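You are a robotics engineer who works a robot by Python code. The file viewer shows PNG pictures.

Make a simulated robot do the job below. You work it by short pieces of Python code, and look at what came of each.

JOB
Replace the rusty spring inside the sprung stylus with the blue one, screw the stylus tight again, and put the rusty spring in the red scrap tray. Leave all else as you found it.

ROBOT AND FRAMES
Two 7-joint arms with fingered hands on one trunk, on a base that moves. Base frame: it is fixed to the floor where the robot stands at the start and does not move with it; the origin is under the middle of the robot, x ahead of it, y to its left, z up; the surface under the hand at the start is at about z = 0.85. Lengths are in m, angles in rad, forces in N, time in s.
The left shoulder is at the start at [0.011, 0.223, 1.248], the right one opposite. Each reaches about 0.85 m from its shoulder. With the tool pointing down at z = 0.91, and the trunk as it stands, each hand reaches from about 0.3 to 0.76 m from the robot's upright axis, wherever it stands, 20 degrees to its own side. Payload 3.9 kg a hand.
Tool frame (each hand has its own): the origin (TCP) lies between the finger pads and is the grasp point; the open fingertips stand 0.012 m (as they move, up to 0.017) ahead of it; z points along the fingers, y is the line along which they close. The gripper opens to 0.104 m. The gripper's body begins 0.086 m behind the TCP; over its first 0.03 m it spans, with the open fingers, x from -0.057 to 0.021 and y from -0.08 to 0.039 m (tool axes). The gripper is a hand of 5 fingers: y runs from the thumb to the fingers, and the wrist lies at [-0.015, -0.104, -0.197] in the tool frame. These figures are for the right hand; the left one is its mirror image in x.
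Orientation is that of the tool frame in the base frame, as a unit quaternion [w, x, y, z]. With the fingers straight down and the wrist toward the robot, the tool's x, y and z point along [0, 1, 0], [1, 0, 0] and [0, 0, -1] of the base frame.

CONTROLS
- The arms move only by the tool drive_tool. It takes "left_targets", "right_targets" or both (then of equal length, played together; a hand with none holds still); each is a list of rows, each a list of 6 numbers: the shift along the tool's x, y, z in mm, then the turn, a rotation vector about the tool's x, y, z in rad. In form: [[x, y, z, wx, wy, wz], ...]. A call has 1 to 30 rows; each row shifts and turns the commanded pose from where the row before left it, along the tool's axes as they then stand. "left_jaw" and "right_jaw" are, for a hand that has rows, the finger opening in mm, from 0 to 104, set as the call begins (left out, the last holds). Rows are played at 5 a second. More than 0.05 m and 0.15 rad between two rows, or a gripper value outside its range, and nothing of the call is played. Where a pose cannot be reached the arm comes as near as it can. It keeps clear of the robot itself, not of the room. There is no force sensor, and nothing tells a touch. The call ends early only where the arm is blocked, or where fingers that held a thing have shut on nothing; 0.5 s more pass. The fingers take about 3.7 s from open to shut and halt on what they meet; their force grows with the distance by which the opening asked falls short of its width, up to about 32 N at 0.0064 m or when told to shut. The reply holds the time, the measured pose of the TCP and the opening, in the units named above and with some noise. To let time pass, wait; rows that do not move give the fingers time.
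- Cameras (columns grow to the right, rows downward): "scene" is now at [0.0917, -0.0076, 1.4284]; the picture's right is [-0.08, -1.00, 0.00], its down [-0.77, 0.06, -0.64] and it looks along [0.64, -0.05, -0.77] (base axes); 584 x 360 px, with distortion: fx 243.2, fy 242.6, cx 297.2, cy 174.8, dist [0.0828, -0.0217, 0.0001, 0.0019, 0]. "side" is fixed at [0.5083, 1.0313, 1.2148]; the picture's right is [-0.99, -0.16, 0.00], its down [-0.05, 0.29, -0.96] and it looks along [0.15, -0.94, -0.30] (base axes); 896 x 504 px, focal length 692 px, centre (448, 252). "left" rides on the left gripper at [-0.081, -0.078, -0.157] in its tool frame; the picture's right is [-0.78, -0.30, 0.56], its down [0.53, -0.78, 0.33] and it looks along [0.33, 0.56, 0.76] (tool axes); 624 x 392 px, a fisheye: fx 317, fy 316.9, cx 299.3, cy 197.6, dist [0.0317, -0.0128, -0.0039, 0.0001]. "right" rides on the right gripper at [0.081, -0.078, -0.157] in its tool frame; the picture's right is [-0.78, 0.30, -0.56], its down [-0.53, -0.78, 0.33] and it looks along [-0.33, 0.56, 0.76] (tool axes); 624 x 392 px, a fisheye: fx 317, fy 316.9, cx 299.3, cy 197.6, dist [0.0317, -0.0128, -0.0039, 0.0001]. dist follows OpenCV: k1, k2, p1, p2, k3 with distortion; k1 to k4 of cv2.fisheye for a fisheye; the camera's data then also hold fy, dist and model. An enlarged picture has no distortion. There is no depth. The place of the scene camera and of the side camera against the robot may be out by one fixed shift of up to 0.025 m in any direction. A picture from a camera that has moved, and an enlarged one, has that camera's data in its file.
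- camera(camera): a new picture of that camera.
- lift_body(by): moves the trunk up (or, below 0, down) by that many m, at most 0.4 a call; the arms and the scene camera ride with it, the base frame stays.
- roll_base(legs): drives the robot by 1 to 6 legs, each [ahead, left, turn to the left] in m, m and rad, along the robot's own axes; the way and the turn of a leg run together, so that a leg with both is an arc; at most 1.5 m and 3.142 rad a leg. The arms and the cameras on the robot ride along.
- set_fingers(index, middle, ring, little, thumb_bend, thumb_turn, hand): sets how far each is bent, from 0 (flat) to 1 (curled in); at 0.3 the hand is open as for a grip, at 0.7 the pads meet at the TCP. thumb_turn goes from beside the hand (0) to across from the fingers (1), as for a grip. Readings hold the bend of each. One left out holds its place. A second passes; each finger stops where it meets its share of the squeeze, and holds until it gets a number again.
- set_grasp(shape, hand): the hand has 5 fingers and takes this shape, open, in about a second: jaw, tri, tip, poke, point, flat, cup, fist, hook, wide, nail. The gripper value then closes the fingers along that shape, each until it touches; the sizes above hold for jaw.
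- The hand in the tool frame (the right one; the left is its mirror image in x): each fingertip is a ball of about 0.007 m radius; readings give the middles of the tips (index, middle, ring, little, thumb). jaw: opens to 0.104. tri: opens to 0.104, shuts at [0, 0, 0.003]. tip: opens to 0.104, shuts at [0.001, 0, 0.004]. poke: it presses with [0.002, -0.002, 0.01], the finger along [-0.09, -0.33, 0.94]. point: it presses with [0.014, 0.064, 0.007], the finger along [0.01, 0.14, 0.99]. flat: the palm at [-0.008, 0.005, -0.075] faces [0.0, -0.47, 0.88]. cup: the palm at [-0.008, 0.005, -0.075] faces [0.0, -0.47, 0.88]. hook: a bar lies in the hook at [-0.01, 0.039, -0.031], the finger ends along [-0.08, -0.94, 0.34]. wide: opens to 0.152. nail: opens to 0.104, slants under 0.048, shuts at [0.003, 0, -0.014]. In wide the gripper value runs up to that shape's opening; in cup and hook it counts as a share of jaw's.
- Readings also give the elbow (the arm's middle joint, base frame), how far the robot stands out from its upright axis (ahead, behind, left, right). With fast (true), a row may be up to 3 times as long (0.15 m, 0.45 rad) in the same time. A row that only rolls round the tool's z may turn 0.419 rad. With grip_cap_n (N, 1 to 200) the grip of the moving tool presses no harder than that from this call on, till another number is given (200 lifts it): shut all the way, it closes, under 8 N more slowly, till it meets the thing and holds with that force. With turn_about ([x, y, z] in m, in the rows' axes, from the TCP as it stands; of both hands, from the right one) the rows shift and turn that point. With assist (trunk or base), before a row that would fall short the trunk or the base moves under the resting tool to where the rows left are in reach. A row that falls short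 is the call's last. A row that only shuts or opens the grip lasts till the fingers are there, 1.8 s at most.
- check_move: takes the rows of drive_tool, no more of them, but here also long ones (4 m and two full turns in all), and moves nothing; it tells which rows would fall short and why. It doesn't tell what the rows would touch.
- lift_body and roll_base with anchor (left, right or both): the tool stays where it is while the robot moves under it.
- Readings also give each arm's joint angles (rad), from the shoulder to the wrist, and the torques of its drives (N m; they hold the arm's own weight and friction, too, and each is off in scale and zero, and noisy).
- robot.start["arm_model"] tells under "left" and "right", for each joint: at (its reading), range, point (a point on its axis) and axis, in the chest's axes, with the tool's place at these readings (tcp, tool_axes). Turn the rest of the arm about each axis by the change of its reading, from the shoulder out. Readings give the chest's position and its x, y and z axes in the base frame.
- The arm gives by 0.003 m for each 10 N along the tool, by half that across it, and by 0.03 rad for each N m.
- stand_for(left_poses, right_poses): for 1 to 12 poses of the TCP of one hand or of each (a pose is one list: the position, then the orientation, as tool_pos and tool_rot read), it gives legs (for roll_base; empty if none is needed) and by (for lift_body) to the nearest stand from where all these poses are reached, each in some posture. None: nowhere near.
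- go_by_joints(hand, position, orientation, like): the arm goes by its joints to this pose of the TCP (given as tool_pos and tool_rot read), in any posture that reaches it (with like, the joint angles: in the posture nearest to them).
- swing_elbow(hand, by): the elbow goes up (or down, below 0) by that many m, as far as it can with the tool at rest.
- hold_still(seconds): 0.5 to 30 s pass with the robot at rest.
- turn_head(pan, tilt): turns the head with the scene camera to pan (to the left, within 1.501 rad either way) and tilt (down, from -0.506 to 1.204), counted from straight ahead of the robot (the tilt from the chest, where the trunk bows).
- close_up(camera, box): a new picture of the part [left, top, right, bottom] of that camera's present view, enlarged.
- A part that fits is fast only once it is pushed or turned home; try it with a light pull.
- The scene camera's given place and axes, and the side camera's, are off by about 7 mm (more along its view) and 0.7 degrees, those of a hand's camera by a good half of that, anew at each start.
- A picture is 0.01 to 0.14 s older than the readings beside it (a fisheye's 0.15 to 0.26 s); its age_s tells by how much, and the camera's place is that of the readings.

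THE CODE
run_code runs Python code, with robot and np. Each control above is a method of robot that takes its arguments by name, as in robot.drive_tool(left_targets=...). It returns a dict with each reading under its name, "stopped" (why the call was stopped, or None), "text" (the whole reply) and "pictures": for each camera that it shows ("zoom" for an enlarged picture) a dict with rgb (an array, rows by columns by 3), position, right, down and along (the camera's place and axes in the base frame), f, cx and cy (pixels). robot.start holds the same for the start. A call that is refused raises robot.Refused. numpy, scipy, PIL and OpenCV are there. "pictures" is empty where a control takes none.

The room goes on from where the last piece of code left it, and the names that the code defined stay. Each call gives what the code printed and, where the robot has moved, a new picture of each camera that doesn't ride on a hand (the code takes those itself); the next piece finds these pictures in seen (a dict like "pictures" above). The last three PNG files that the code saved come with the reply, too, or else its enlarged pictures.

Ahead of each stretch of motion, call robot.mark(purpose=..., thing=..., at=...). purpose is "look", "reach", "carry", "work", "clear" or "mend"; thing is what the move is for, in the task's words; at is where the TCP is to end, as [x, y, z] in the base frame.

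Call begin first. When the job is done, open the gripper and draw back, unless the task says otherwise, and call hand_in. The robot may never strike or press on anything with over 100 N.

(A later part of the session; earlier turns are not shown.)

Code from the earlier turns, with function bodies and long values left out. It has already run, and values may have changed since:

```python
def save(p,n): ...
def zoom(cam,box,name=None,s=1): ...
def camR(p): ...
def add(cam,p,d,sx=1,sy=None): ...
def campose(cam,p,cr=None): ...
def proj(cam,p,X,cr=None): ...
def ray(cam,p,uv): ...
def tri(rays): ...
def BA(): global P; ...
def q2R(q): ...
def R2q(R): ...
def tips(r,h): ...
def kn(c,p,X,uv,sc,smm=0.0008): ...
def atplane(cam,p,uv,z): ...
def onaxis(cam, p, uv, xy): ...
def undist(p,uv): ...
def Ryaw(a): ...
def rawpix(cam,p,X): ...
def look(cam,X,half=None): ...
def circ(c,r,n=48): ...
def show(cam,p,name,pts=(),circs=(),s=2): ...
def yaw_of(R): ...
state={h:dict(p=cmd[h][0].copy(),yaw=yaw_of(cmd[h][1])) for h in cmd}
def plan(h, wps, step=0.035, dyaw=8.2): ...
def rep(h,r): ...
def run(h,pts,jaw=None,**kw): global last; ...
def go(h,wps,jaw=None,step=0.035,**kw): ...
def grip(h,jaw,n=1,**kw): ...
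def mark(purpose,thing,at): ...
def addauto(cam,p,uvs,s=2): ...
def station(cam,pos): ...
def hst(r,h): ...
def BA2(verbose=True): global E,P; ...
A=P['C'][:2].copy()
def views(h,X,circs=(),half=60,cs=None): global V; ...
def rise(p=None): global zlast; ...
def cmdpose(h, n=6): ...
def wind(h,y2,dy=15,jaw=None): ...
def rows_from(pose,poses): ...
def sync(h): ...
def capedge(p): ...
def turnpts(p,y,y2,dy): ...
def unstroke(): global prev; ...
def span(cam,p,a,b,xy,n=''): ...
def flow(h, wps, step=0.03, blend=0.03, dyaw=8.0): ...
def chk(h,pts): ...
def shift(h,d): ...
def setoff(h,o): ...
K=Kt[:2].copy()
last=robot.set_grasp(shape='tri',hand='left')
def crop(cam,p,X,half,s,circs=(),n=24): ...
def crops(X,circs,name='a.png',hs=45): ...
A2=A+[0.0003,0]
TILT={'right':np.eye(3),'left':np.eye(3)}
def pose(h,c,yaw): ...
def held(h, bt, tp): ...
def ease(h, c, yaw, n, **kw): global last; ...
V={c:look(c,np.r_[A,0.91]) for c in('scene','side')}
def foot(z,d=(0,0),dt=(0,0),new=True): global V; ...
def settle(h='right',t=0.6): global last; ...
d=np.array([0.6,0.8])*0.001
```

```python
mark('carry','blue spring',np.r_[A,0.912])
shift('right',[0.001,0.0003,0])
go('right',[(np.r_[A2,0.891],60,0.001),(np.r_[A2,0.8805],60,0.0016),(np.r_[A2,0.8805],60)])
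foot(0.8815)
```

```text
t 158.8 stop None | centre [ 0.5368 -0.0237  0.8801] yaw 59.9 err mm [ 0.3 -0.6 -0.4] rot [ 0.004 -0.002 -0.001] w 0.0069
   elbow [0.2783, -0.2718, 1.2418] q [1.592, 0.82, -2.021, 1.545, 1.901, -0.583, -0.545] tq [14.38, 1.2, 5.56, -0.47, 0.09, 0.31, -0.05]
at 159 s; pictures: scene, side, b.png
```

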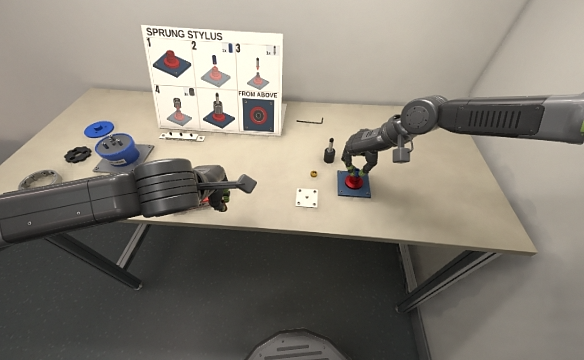

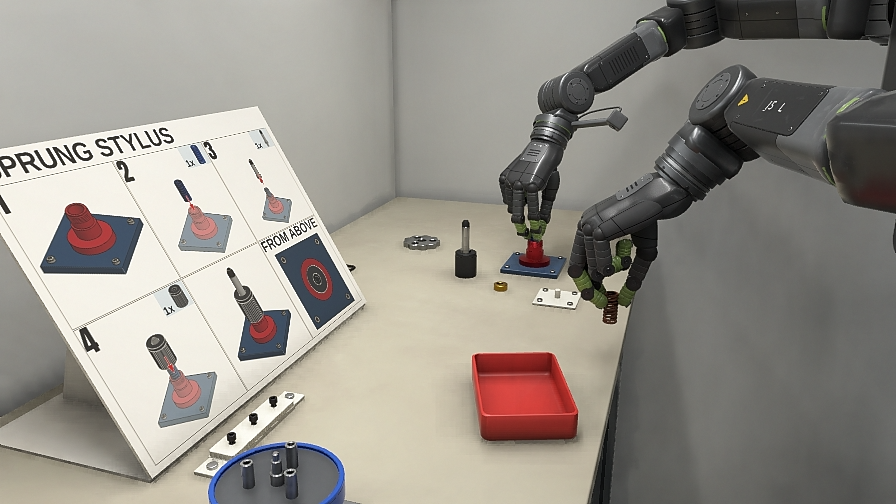

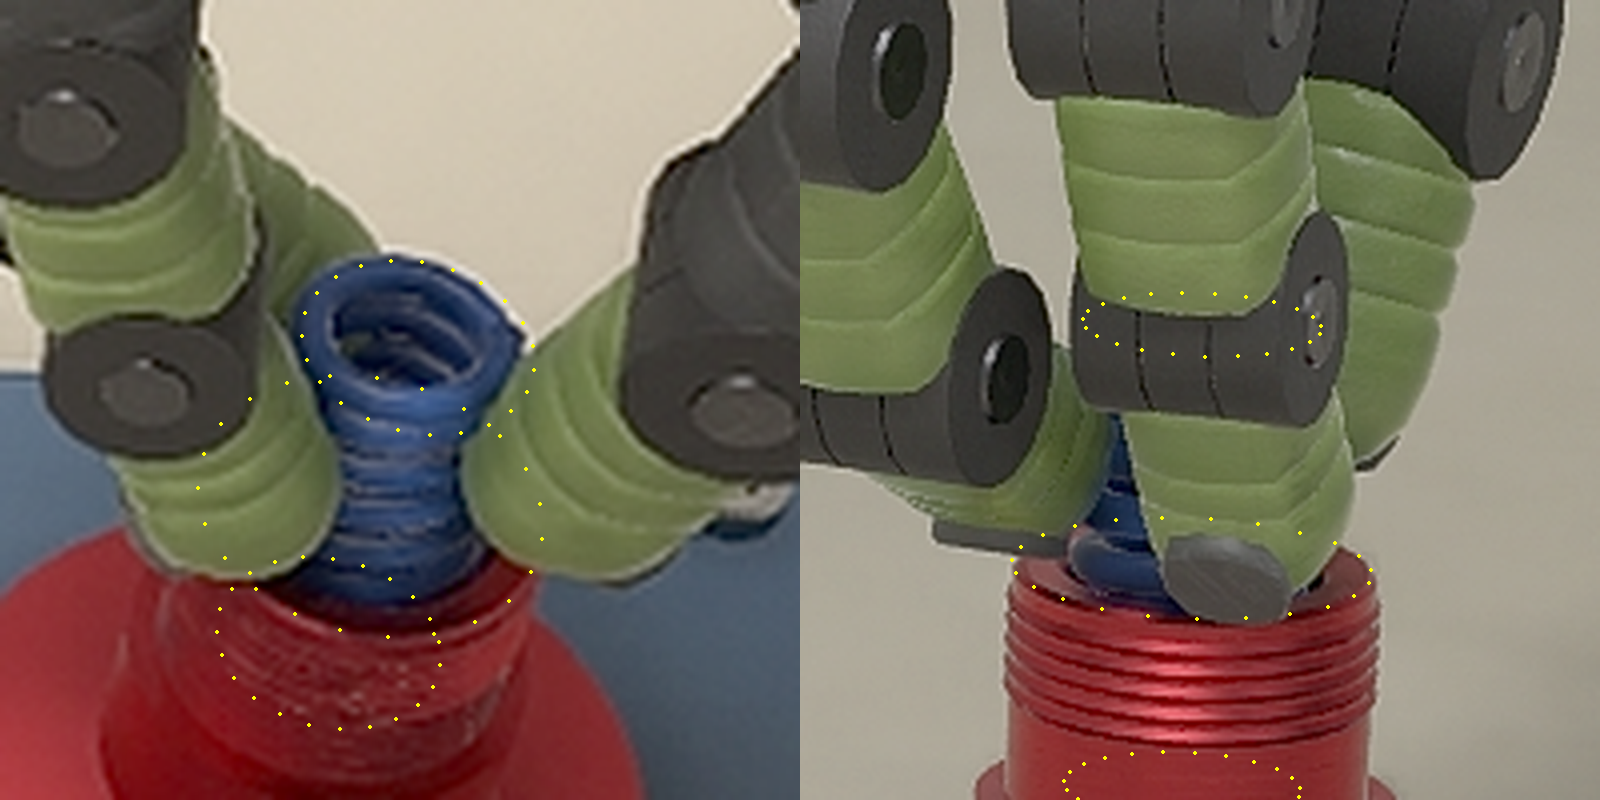

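```python
mark('clear','blue spring',np.r_[A,0.97])
grip('right',34)
TILT['right']=np.eye(3); setoff('right',[0,0.0025,0])
p=state['right']['p']; KP=np.array([0.6398,0.0303])
mark('reach','plunger of the sprung stylus',np.r_[KP,0.914])
run('right',chk('right',flow('right',[(np.r_[p[:2],0.975],60),(np.r_[KP,0.975],60),(np.r_[KP,0.918],60)],step=0.028,blend=0.025)))
views('right',np.r_[KP,0.91],[(np.r_[KP,0.8923],0.0084),(np.r_[KP,0.9382],0.0035),(np.r_[A2,0.9135],0.0078)]); print(last['right_fingertips'])
```

```text
t 160.6 stop None | centre [ 0.5366 -0.0243  0.8797] yaw 60.0 err mm [ 0.2 -1.1 -0.8] rot [ 0.001  0.001 -0.   ] w 0.0354
   elbow [0.2783, -0.2718, 1.2418] q [1.592, 0.82, -2.021, 1.545, 1.899, -0.583, -0.545] tq [15.49, -0.02, 6.46, 0.01, 0.27, 0.54, 0.02]
   tips [[0.0082, 0.0235, 0.0047], [-0.0087, 0.0246, 0.004], [-0.0249, -0.0064, -0.0578], [-0.0378, -0.0082, -0.0634], [0.0008, -0.0251, 0.0026]] [0.57, 0.57, 0.96, 0.97, 0.56, 1.0]
t 163.1 stop None | centre [0.641  0.0328 0.9159] yaw 60.1 err mm [ 1.2  2.5 -2.1] rot [0.002 0.001 0.002] w 0.0354
   elbow [0.3347, -0.1874, 1.2059] q [1.452, 0.508, -1.817, 0.998, 2.135, -0.744, -0.831] tq [18.05, 0.96, 5.62, -0.33, 0.37, 0.55, 0.0]
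[[0.0082, 0.0235, 0.0047], [-0.0087, 0.0246, 0.004], [-0.0247, -0.0074, -0.0547], [-0.0351, -0.008, -0.0612], [0.0008, -0.0251, 0.0026]]
at 163 s; pictures: scene, side, a.png, b.png, c.png
```

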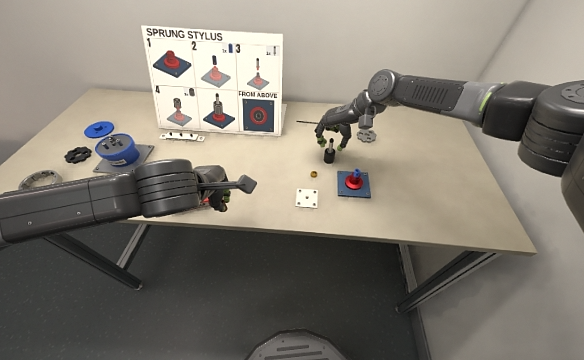

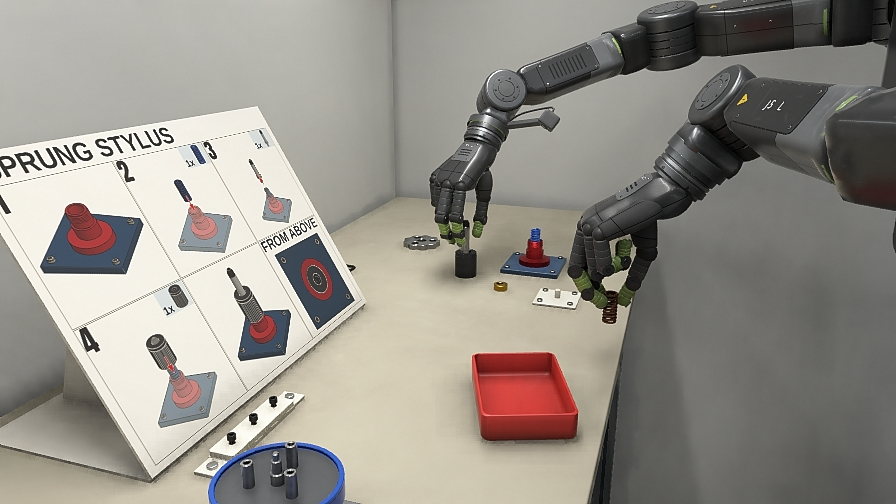

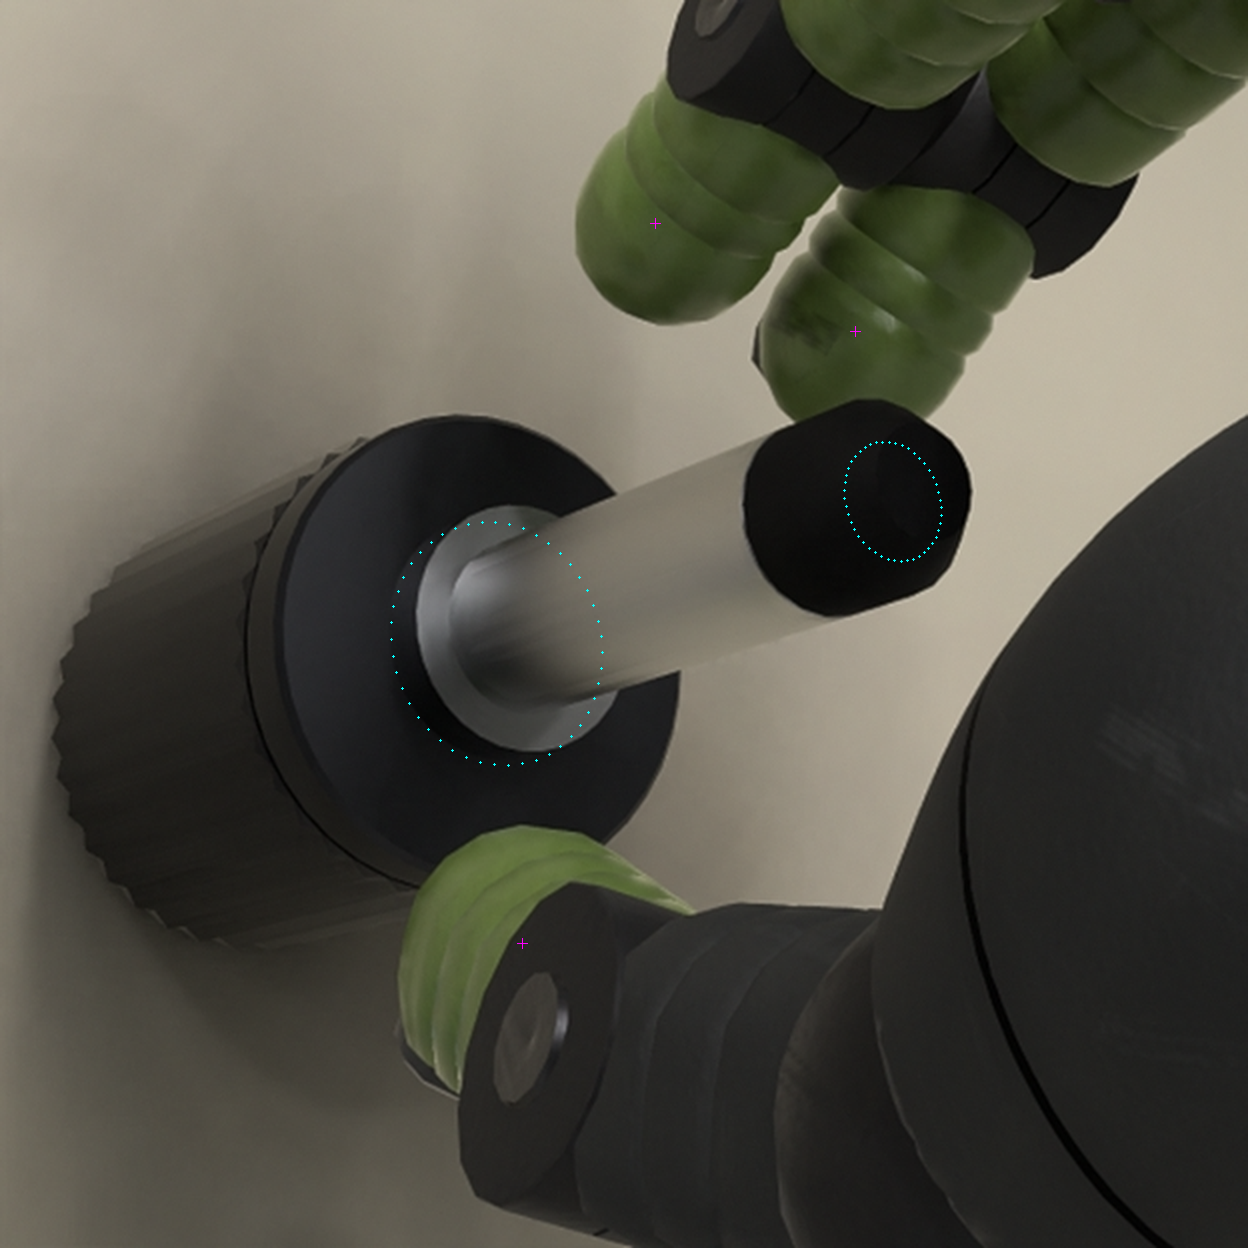

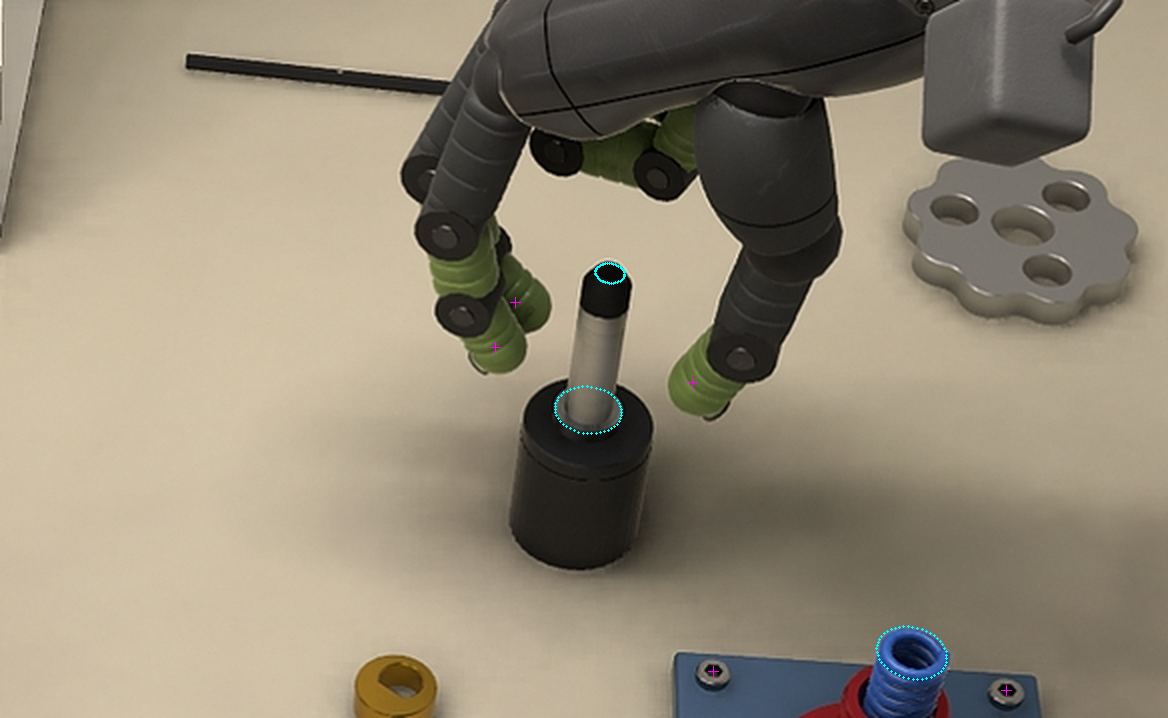

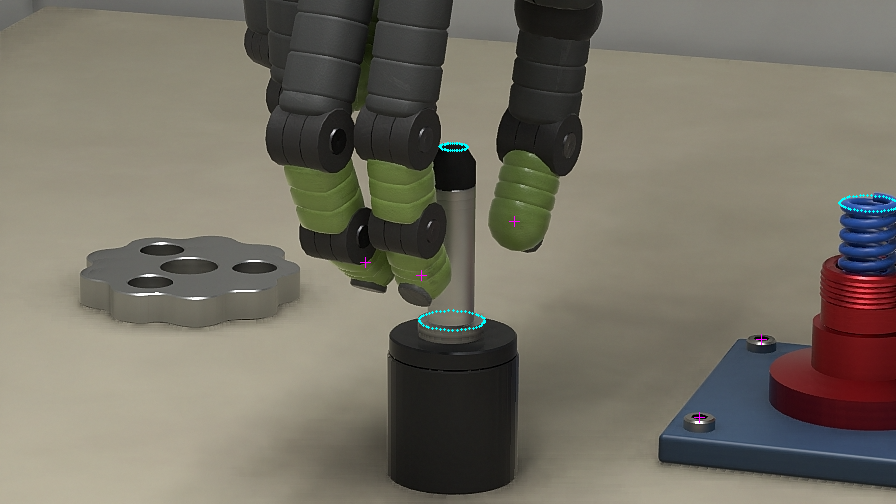

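```python
shift('right',[0,0,-0.002])
run('right',[(np.r_[KP,z],60) for z in (0.914,0.912,0.911,0.911,0.911,0.911,0.911)],jaw=0,grip_cap_n=6); print(last['right_fingertips'])
views('right',np.r_[KP,0.91],[(np.r_[KP,0.8923],0.0084),(np.r_[KP,0.9382],0.0035)])
```

```text
t 165.1 stop None | centre [0.6392 0.0302 0.9113] yaw 60.1 err mm [-0.6 -0.1  0.3] rot [0.002 0.001 0.002] w 0.0061
   elbow [0.3323, -0.1876, 1.2056] q [1.443, 0.51, -1.815, 0.998, 2.131, -0.74, -0.834] tq [19.03, 1.52, 5.63, 0.19, 0.43, 0.49, 0.07]
[[0.0078, 0.0071, 0.0043], [-0.0083, 0.0081, 0.0044], [-0.0245, -0.007, -0.059], [-0.037, -0.0071, -0.0643], [0.0, -0.0119, 0.0016]]
at 165 s; pictures: scene, side, a.png, b.png, c.png
```

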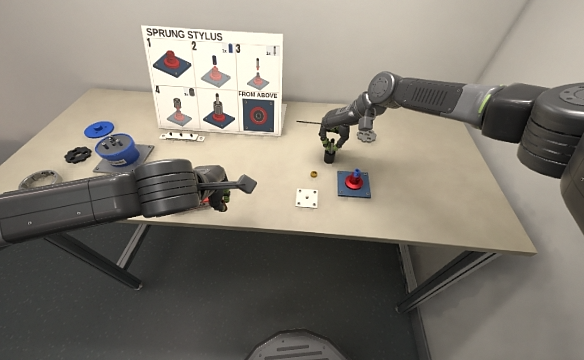

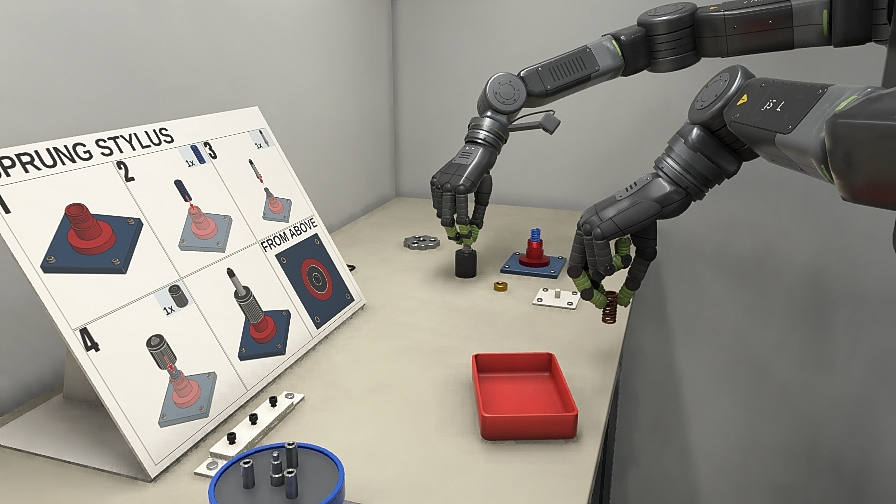

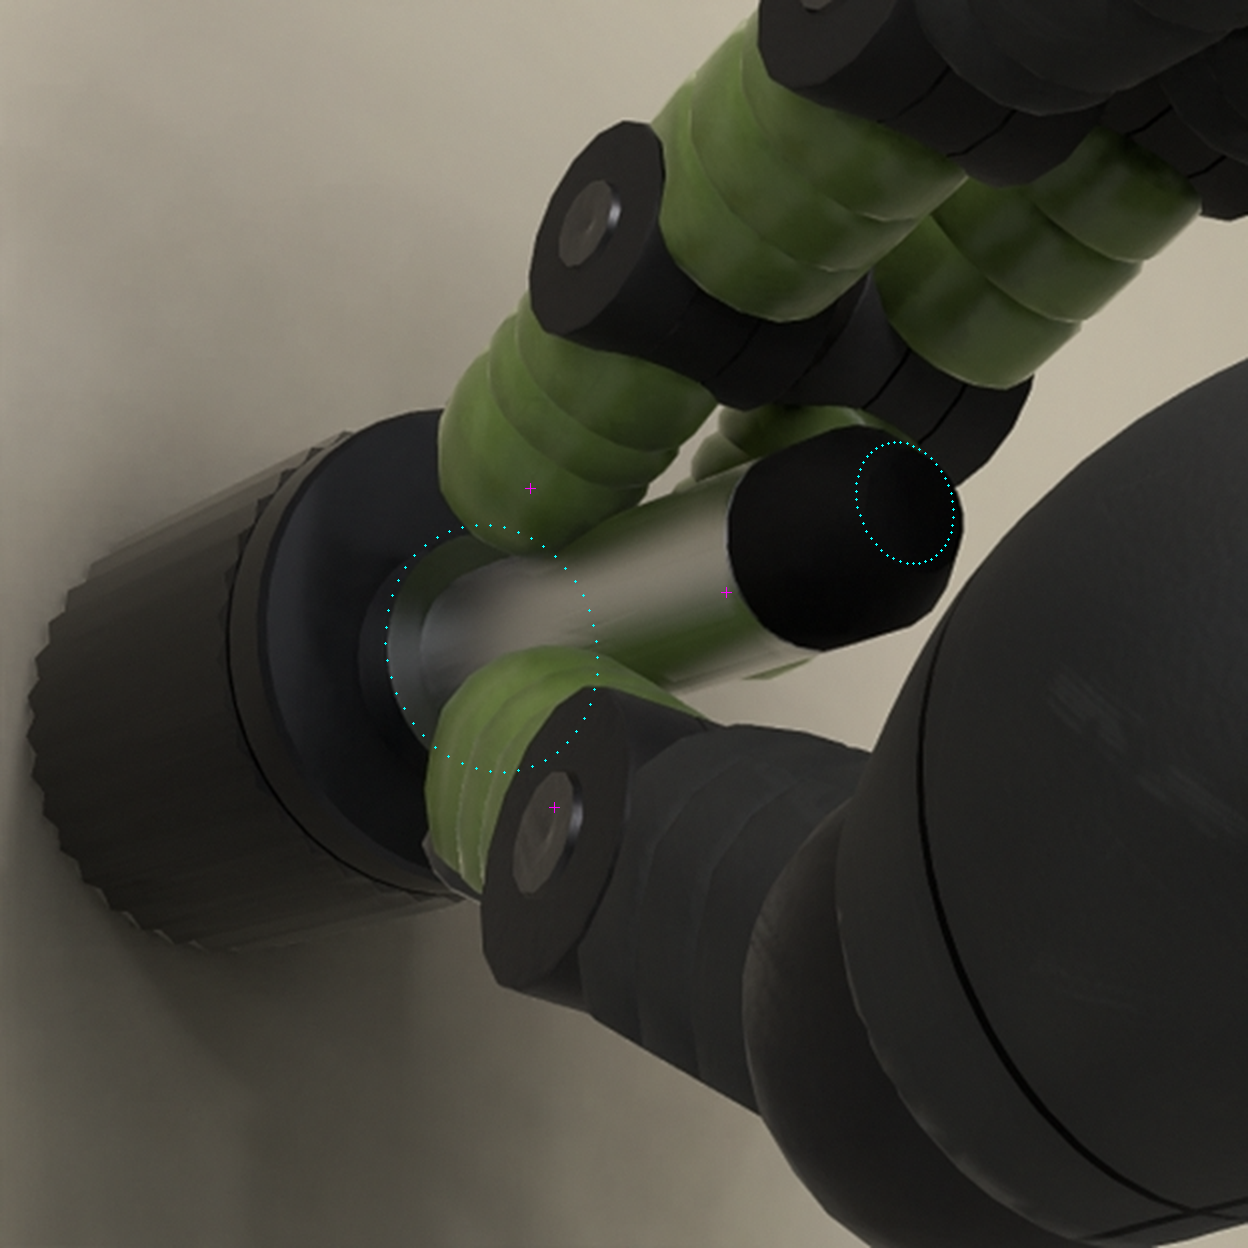

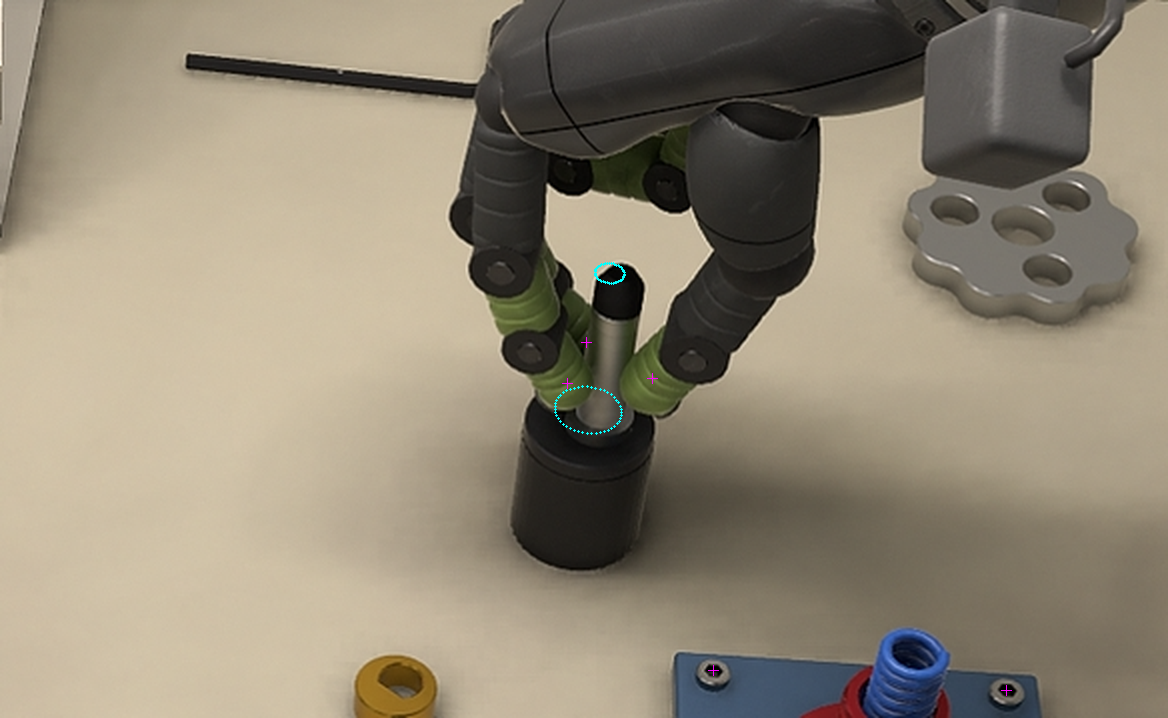

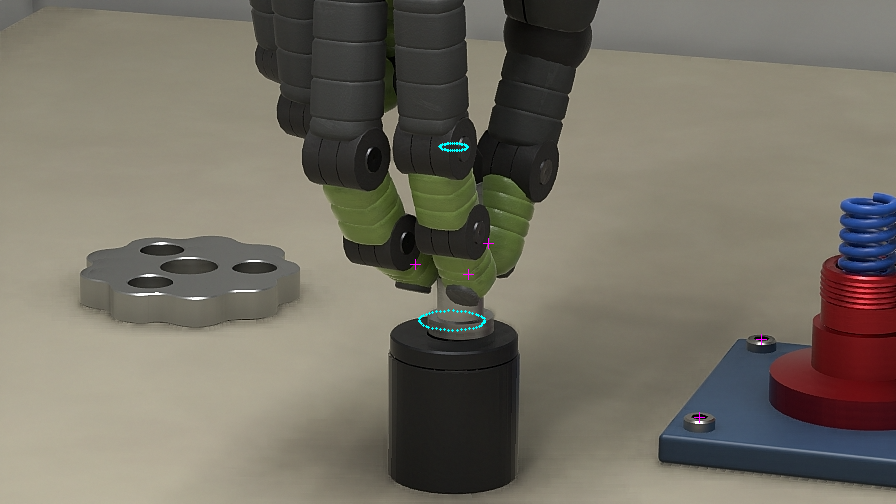

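```python
setoff('right',[0.0003,-0.0005,0])
mark('carry','plunger of the sprung stylus',np.r_[A,0.937])
KC=K+[-0.0006,-0.0006]
p0=plan('right',[(np.r_[KC,0.911],60,0.001),(np.r_[KC,0.929],60,0.0045)])
sv=dict(state['right']); state['right']=dict(p=p0[-1][0],yaw=60)
p1=flow('right',[(np.r_[KC,0.975],60),(np.r_[A2,0.975],60),(np.r_[A2,0.9567],60)],step=0.022,blend=0.03); state['right']=sv
run('right',chk('right',p0+p1+p1[-1:]))
views('right',np.r_[A,0.93],[(np.r_[A2,0.9380],0.0084),(np.r_[A2,0.9839],0.0035),(np.r_[A2,0.921],0.0043)]); print(last['right_fingertips'])
crops(np.r_[A,0.925],[(np.r_[A2,0.9380],0.0084),(np.r_[A2,0.922],0.0043),(np.r_[A2,0.9135],0.0078)],'c.png')
```

```text
t 168.7 stop None | centre [ 0.5337 -0.0234  0.9566] yaw 60.1 err mm [-2.7 -0.1 -0.1] rot [0.004 0.001 0.002] w 0.0039
   elbow [0.2621, -0.2881, 1.2582] q [1.656, 0.888, -1.977, 1.597, 1.974, -0.639, -0.579] tq [15.06, -0.66, 6.8, -0.39, 0.4, 0.58, 0.0]
[[0.0078, 0.0071, 0.0043], [-0.007, 0.0085, 0.0044], [-0.0247, -0.0051, -0.0641], [-0.0365, -0.0061, -0.0691], [0.0001, -0.0118, 0.002]]
at 169 s; pictures: scene, side, a.png, b.png, c.png
```

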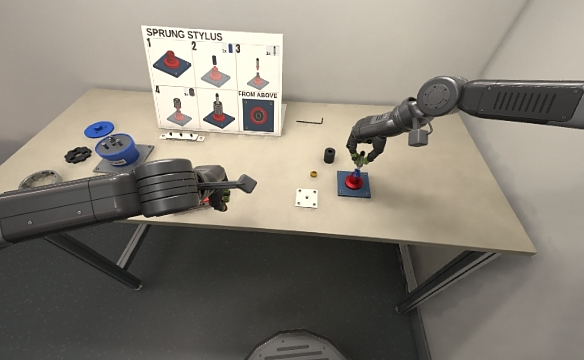

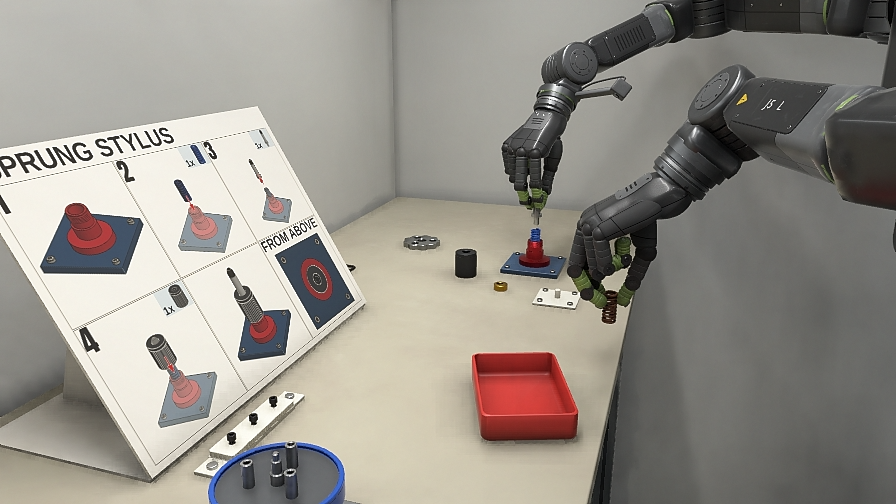

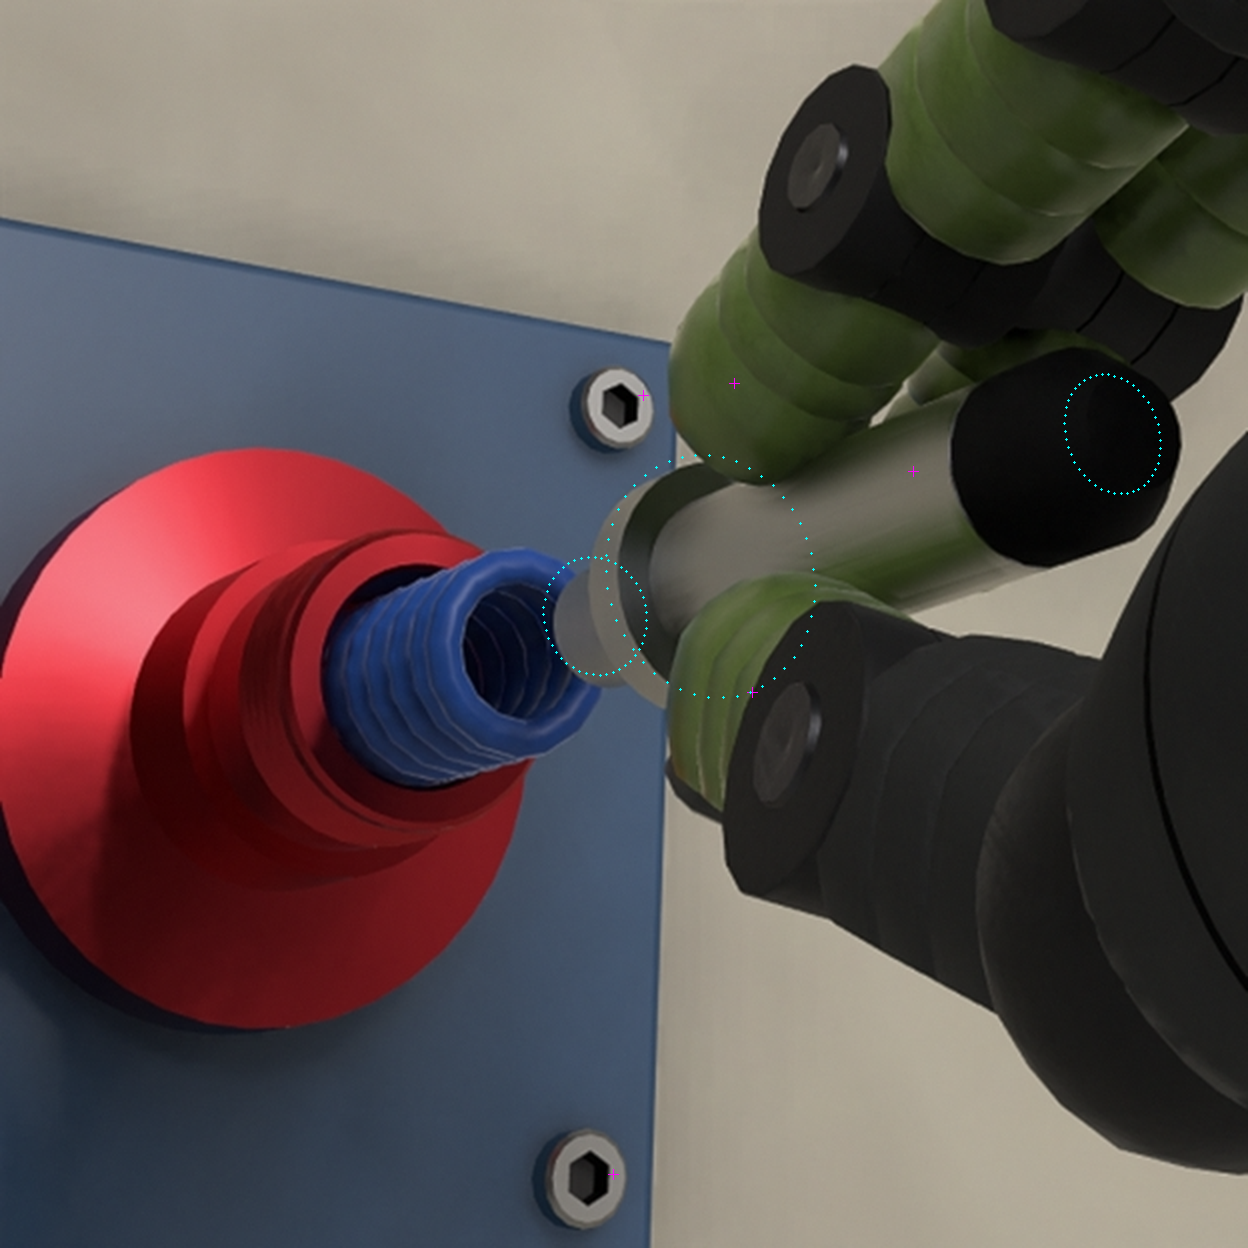

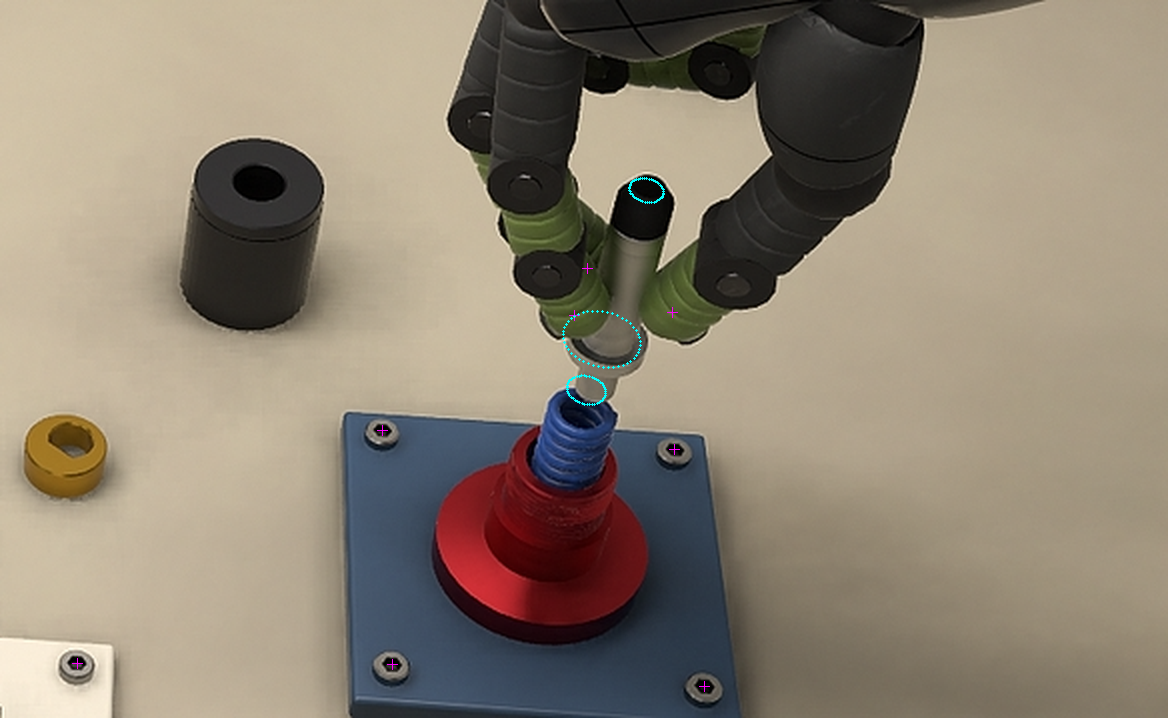

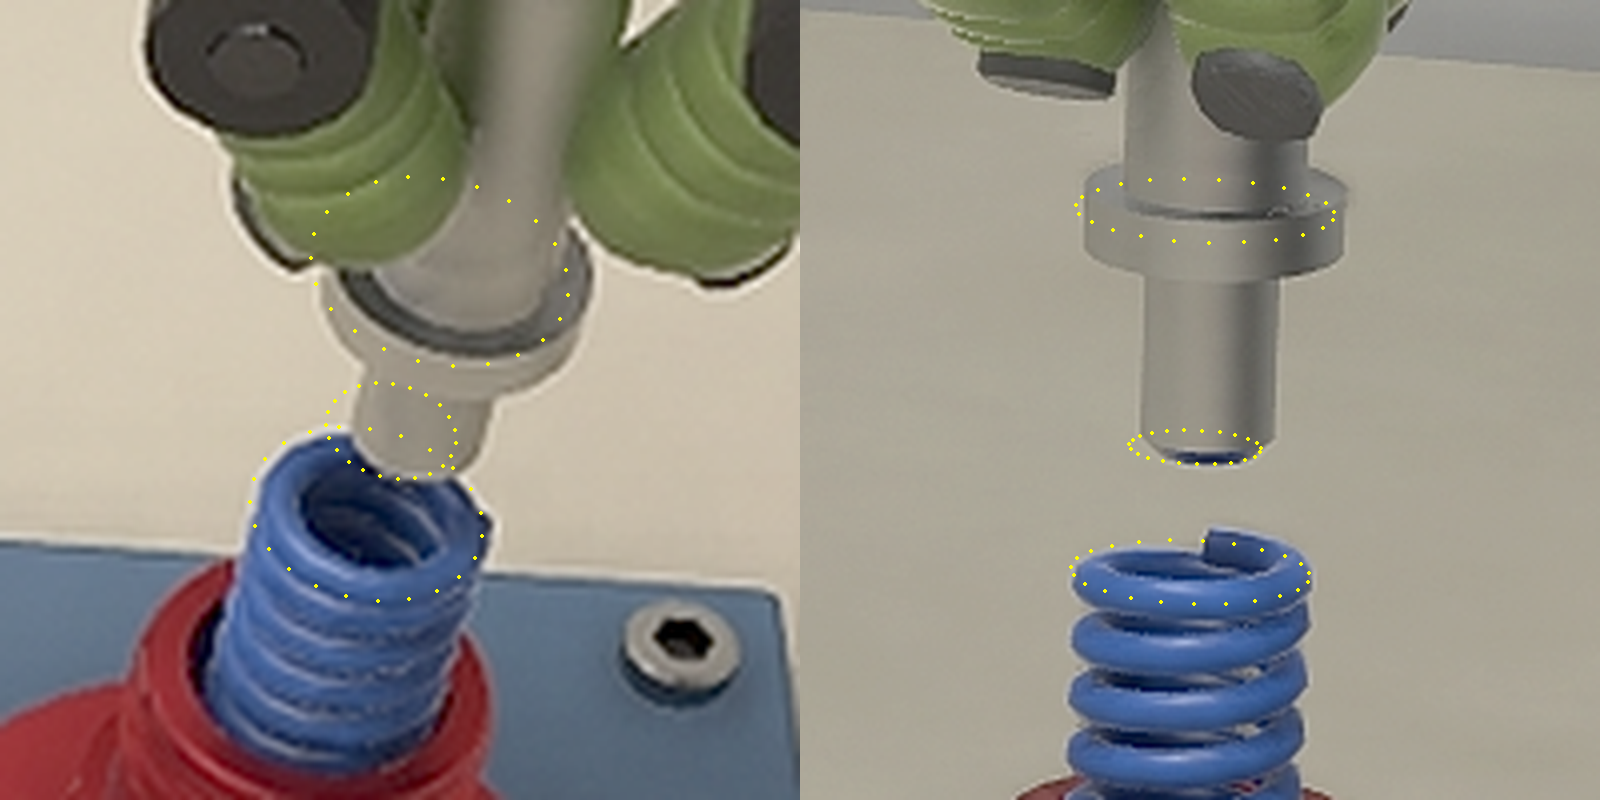

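```python
held('right',np.r_[A2+[-0.00075,-0.00145],0.9215],np.r_[A2+[-0.0001,0.0005],0.9847])
AS=A2+[0,-0.0002]
ease('right',np.r_[AS,0.9168],60,5); settle(t=0.5)
def stub(z):
    global V
    V={c:look(c,np.r_[A,0.925]) for c in('scene','side')}
    crops(np.r_[A,0.920],[(np.r_[AS,z+0.0175],0.0084),(np.r_[AS,z+0.0012],0.0043),(np.r_[AS,0.9135],0.0078)],'c.png')
stub(0.9168)
```

```text
off [ 0.0002 -0.0021  0.0352] tilt deg [-1.8247  0.3734  0.    ]
t 170.1 stop None | centre [ 0.5347 -0.0248  0.917 ] yaw 60.0 err mm [-1.6 -1.3  0.2] rot [ 0.003  0.003 -0.   ] w 0.0039
   elbow [0.2587, -0.2903, 1.2508] q [1.62, 0.902, -1.951, 1.588, 2.004, -0.621, -0.628] tq [14.57, 0.72, 6.93, 0.15, 0.48, 0.72, -0.01]
t 170.6 stop None | centre [ 0.5365 -0.024   0.9172] yaw 60.0 err mm [ 0.2 -0.5  0.4] rot [ 0.003  0.003 -0.   ] w 0.0039
   elbow [0.2602, -0.2945, 1.249] q [1.618, 0.901, -1.951, 1.587, 2.004, -0.62, -0.627] tq [14.89, -0.35, 6.76, -0.18, 0.37, 0.63, 0.06]
at 171 s; pictures: scene, side, c.png
```

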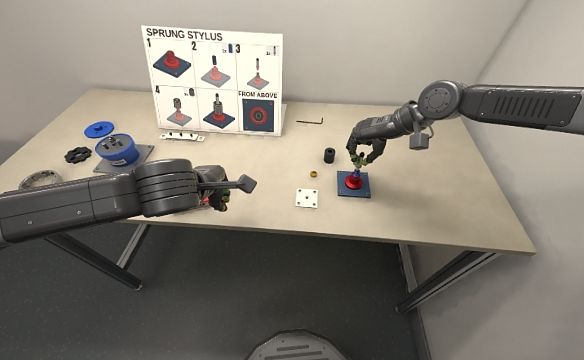

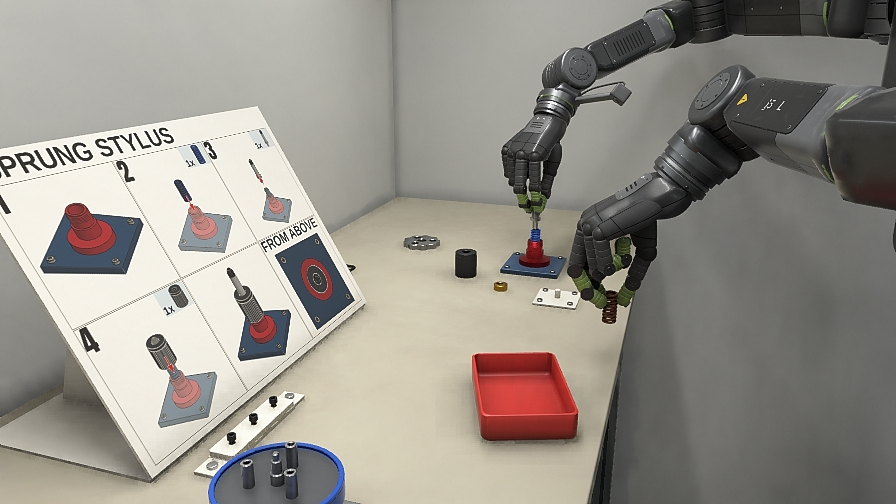

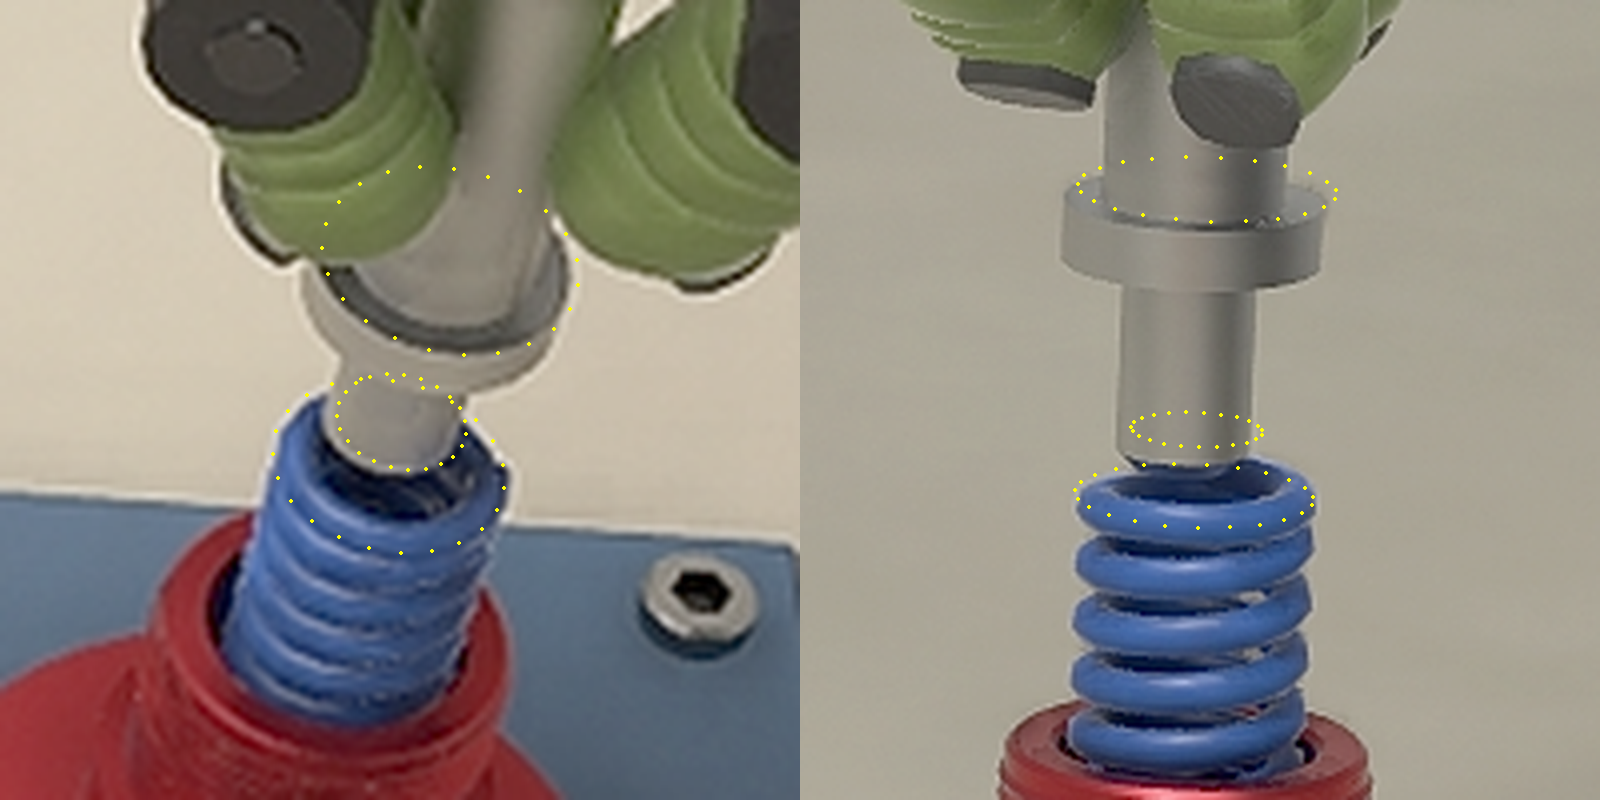

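```python
shift('right',[0.0006,0.0003,-0.001])
run('right',[(np.r_[AS,z],60) for z in (0.9158,0.9154,0.9144,0.9132,0.912,0.911,0.911)])
stub(0.911)
```

```text
t 172.1 stop None | centre [ 0.5349 -0.0248  0.9114] yaw 60.0 err mm [-1.4 -1.3  0.4] rot [ 0.003  0.003 -0.   ] w 0.0039
   elbow [0.2602, -0.289, 1.2448] q [1.607, 0.901, -1.948, 1.583, 2.002, -0.616, -0.635] tq [14.65, -0.05, 6.86, 0.16, 0.29, 0.7, 0.02]
at 172 s; pictures: scene, side, c.png
```

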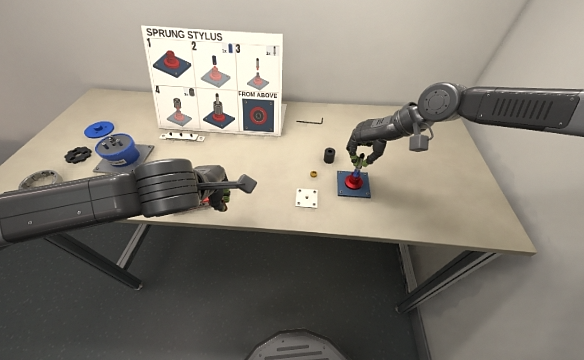

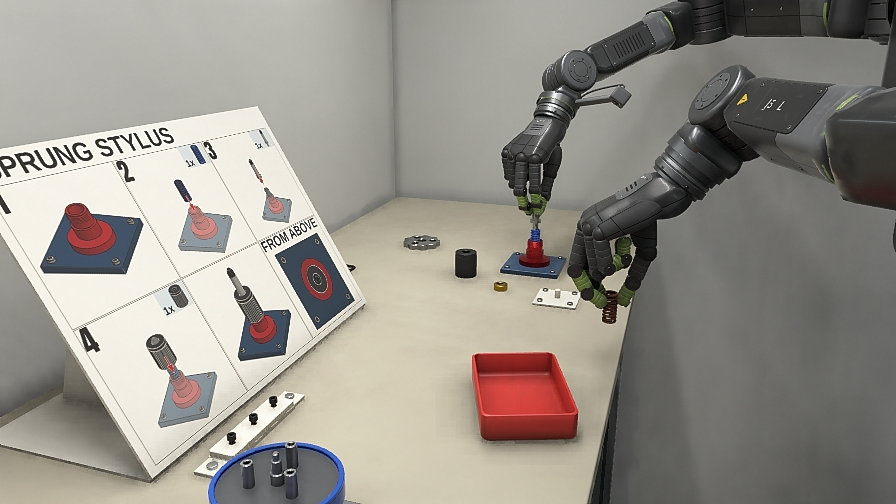

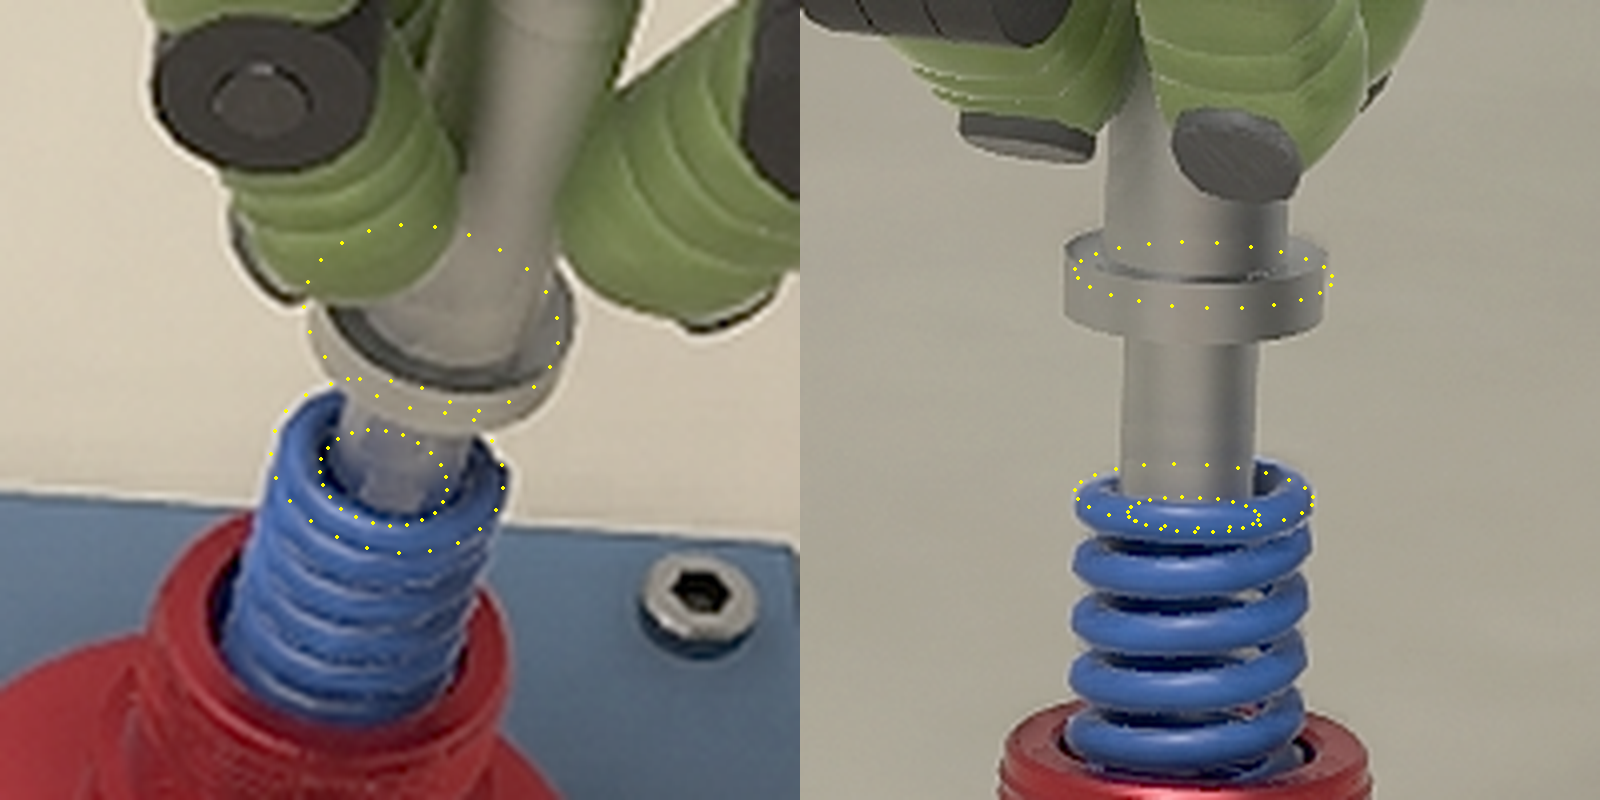

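```python
shift('right',[0.0004,-0.0005,0])
go('right',[(np.r_[AS,0.8988],60,0.0018),(np.r_[AS,0.8988],60)])
stub(0.9007)
```

```text
t 173.8 stop None | centre [ 0.5354 -0.0229  0.9005] yaw 60.0 err mm [-1.1  0.5  1.8] rot [ 0.005 -0.001 -0.   ] w 0.0067
   elbow [0.2608, -0.2881, 1.2367] q [1.58, 0.892, -1.944, 1.571, 1.997, -0.597, -0.644] tq [14.28, 0.01, 6.3, 0.17, 0.22, 0.57, 0.1]
at 174 s; pictures: scene, side, c.png
```

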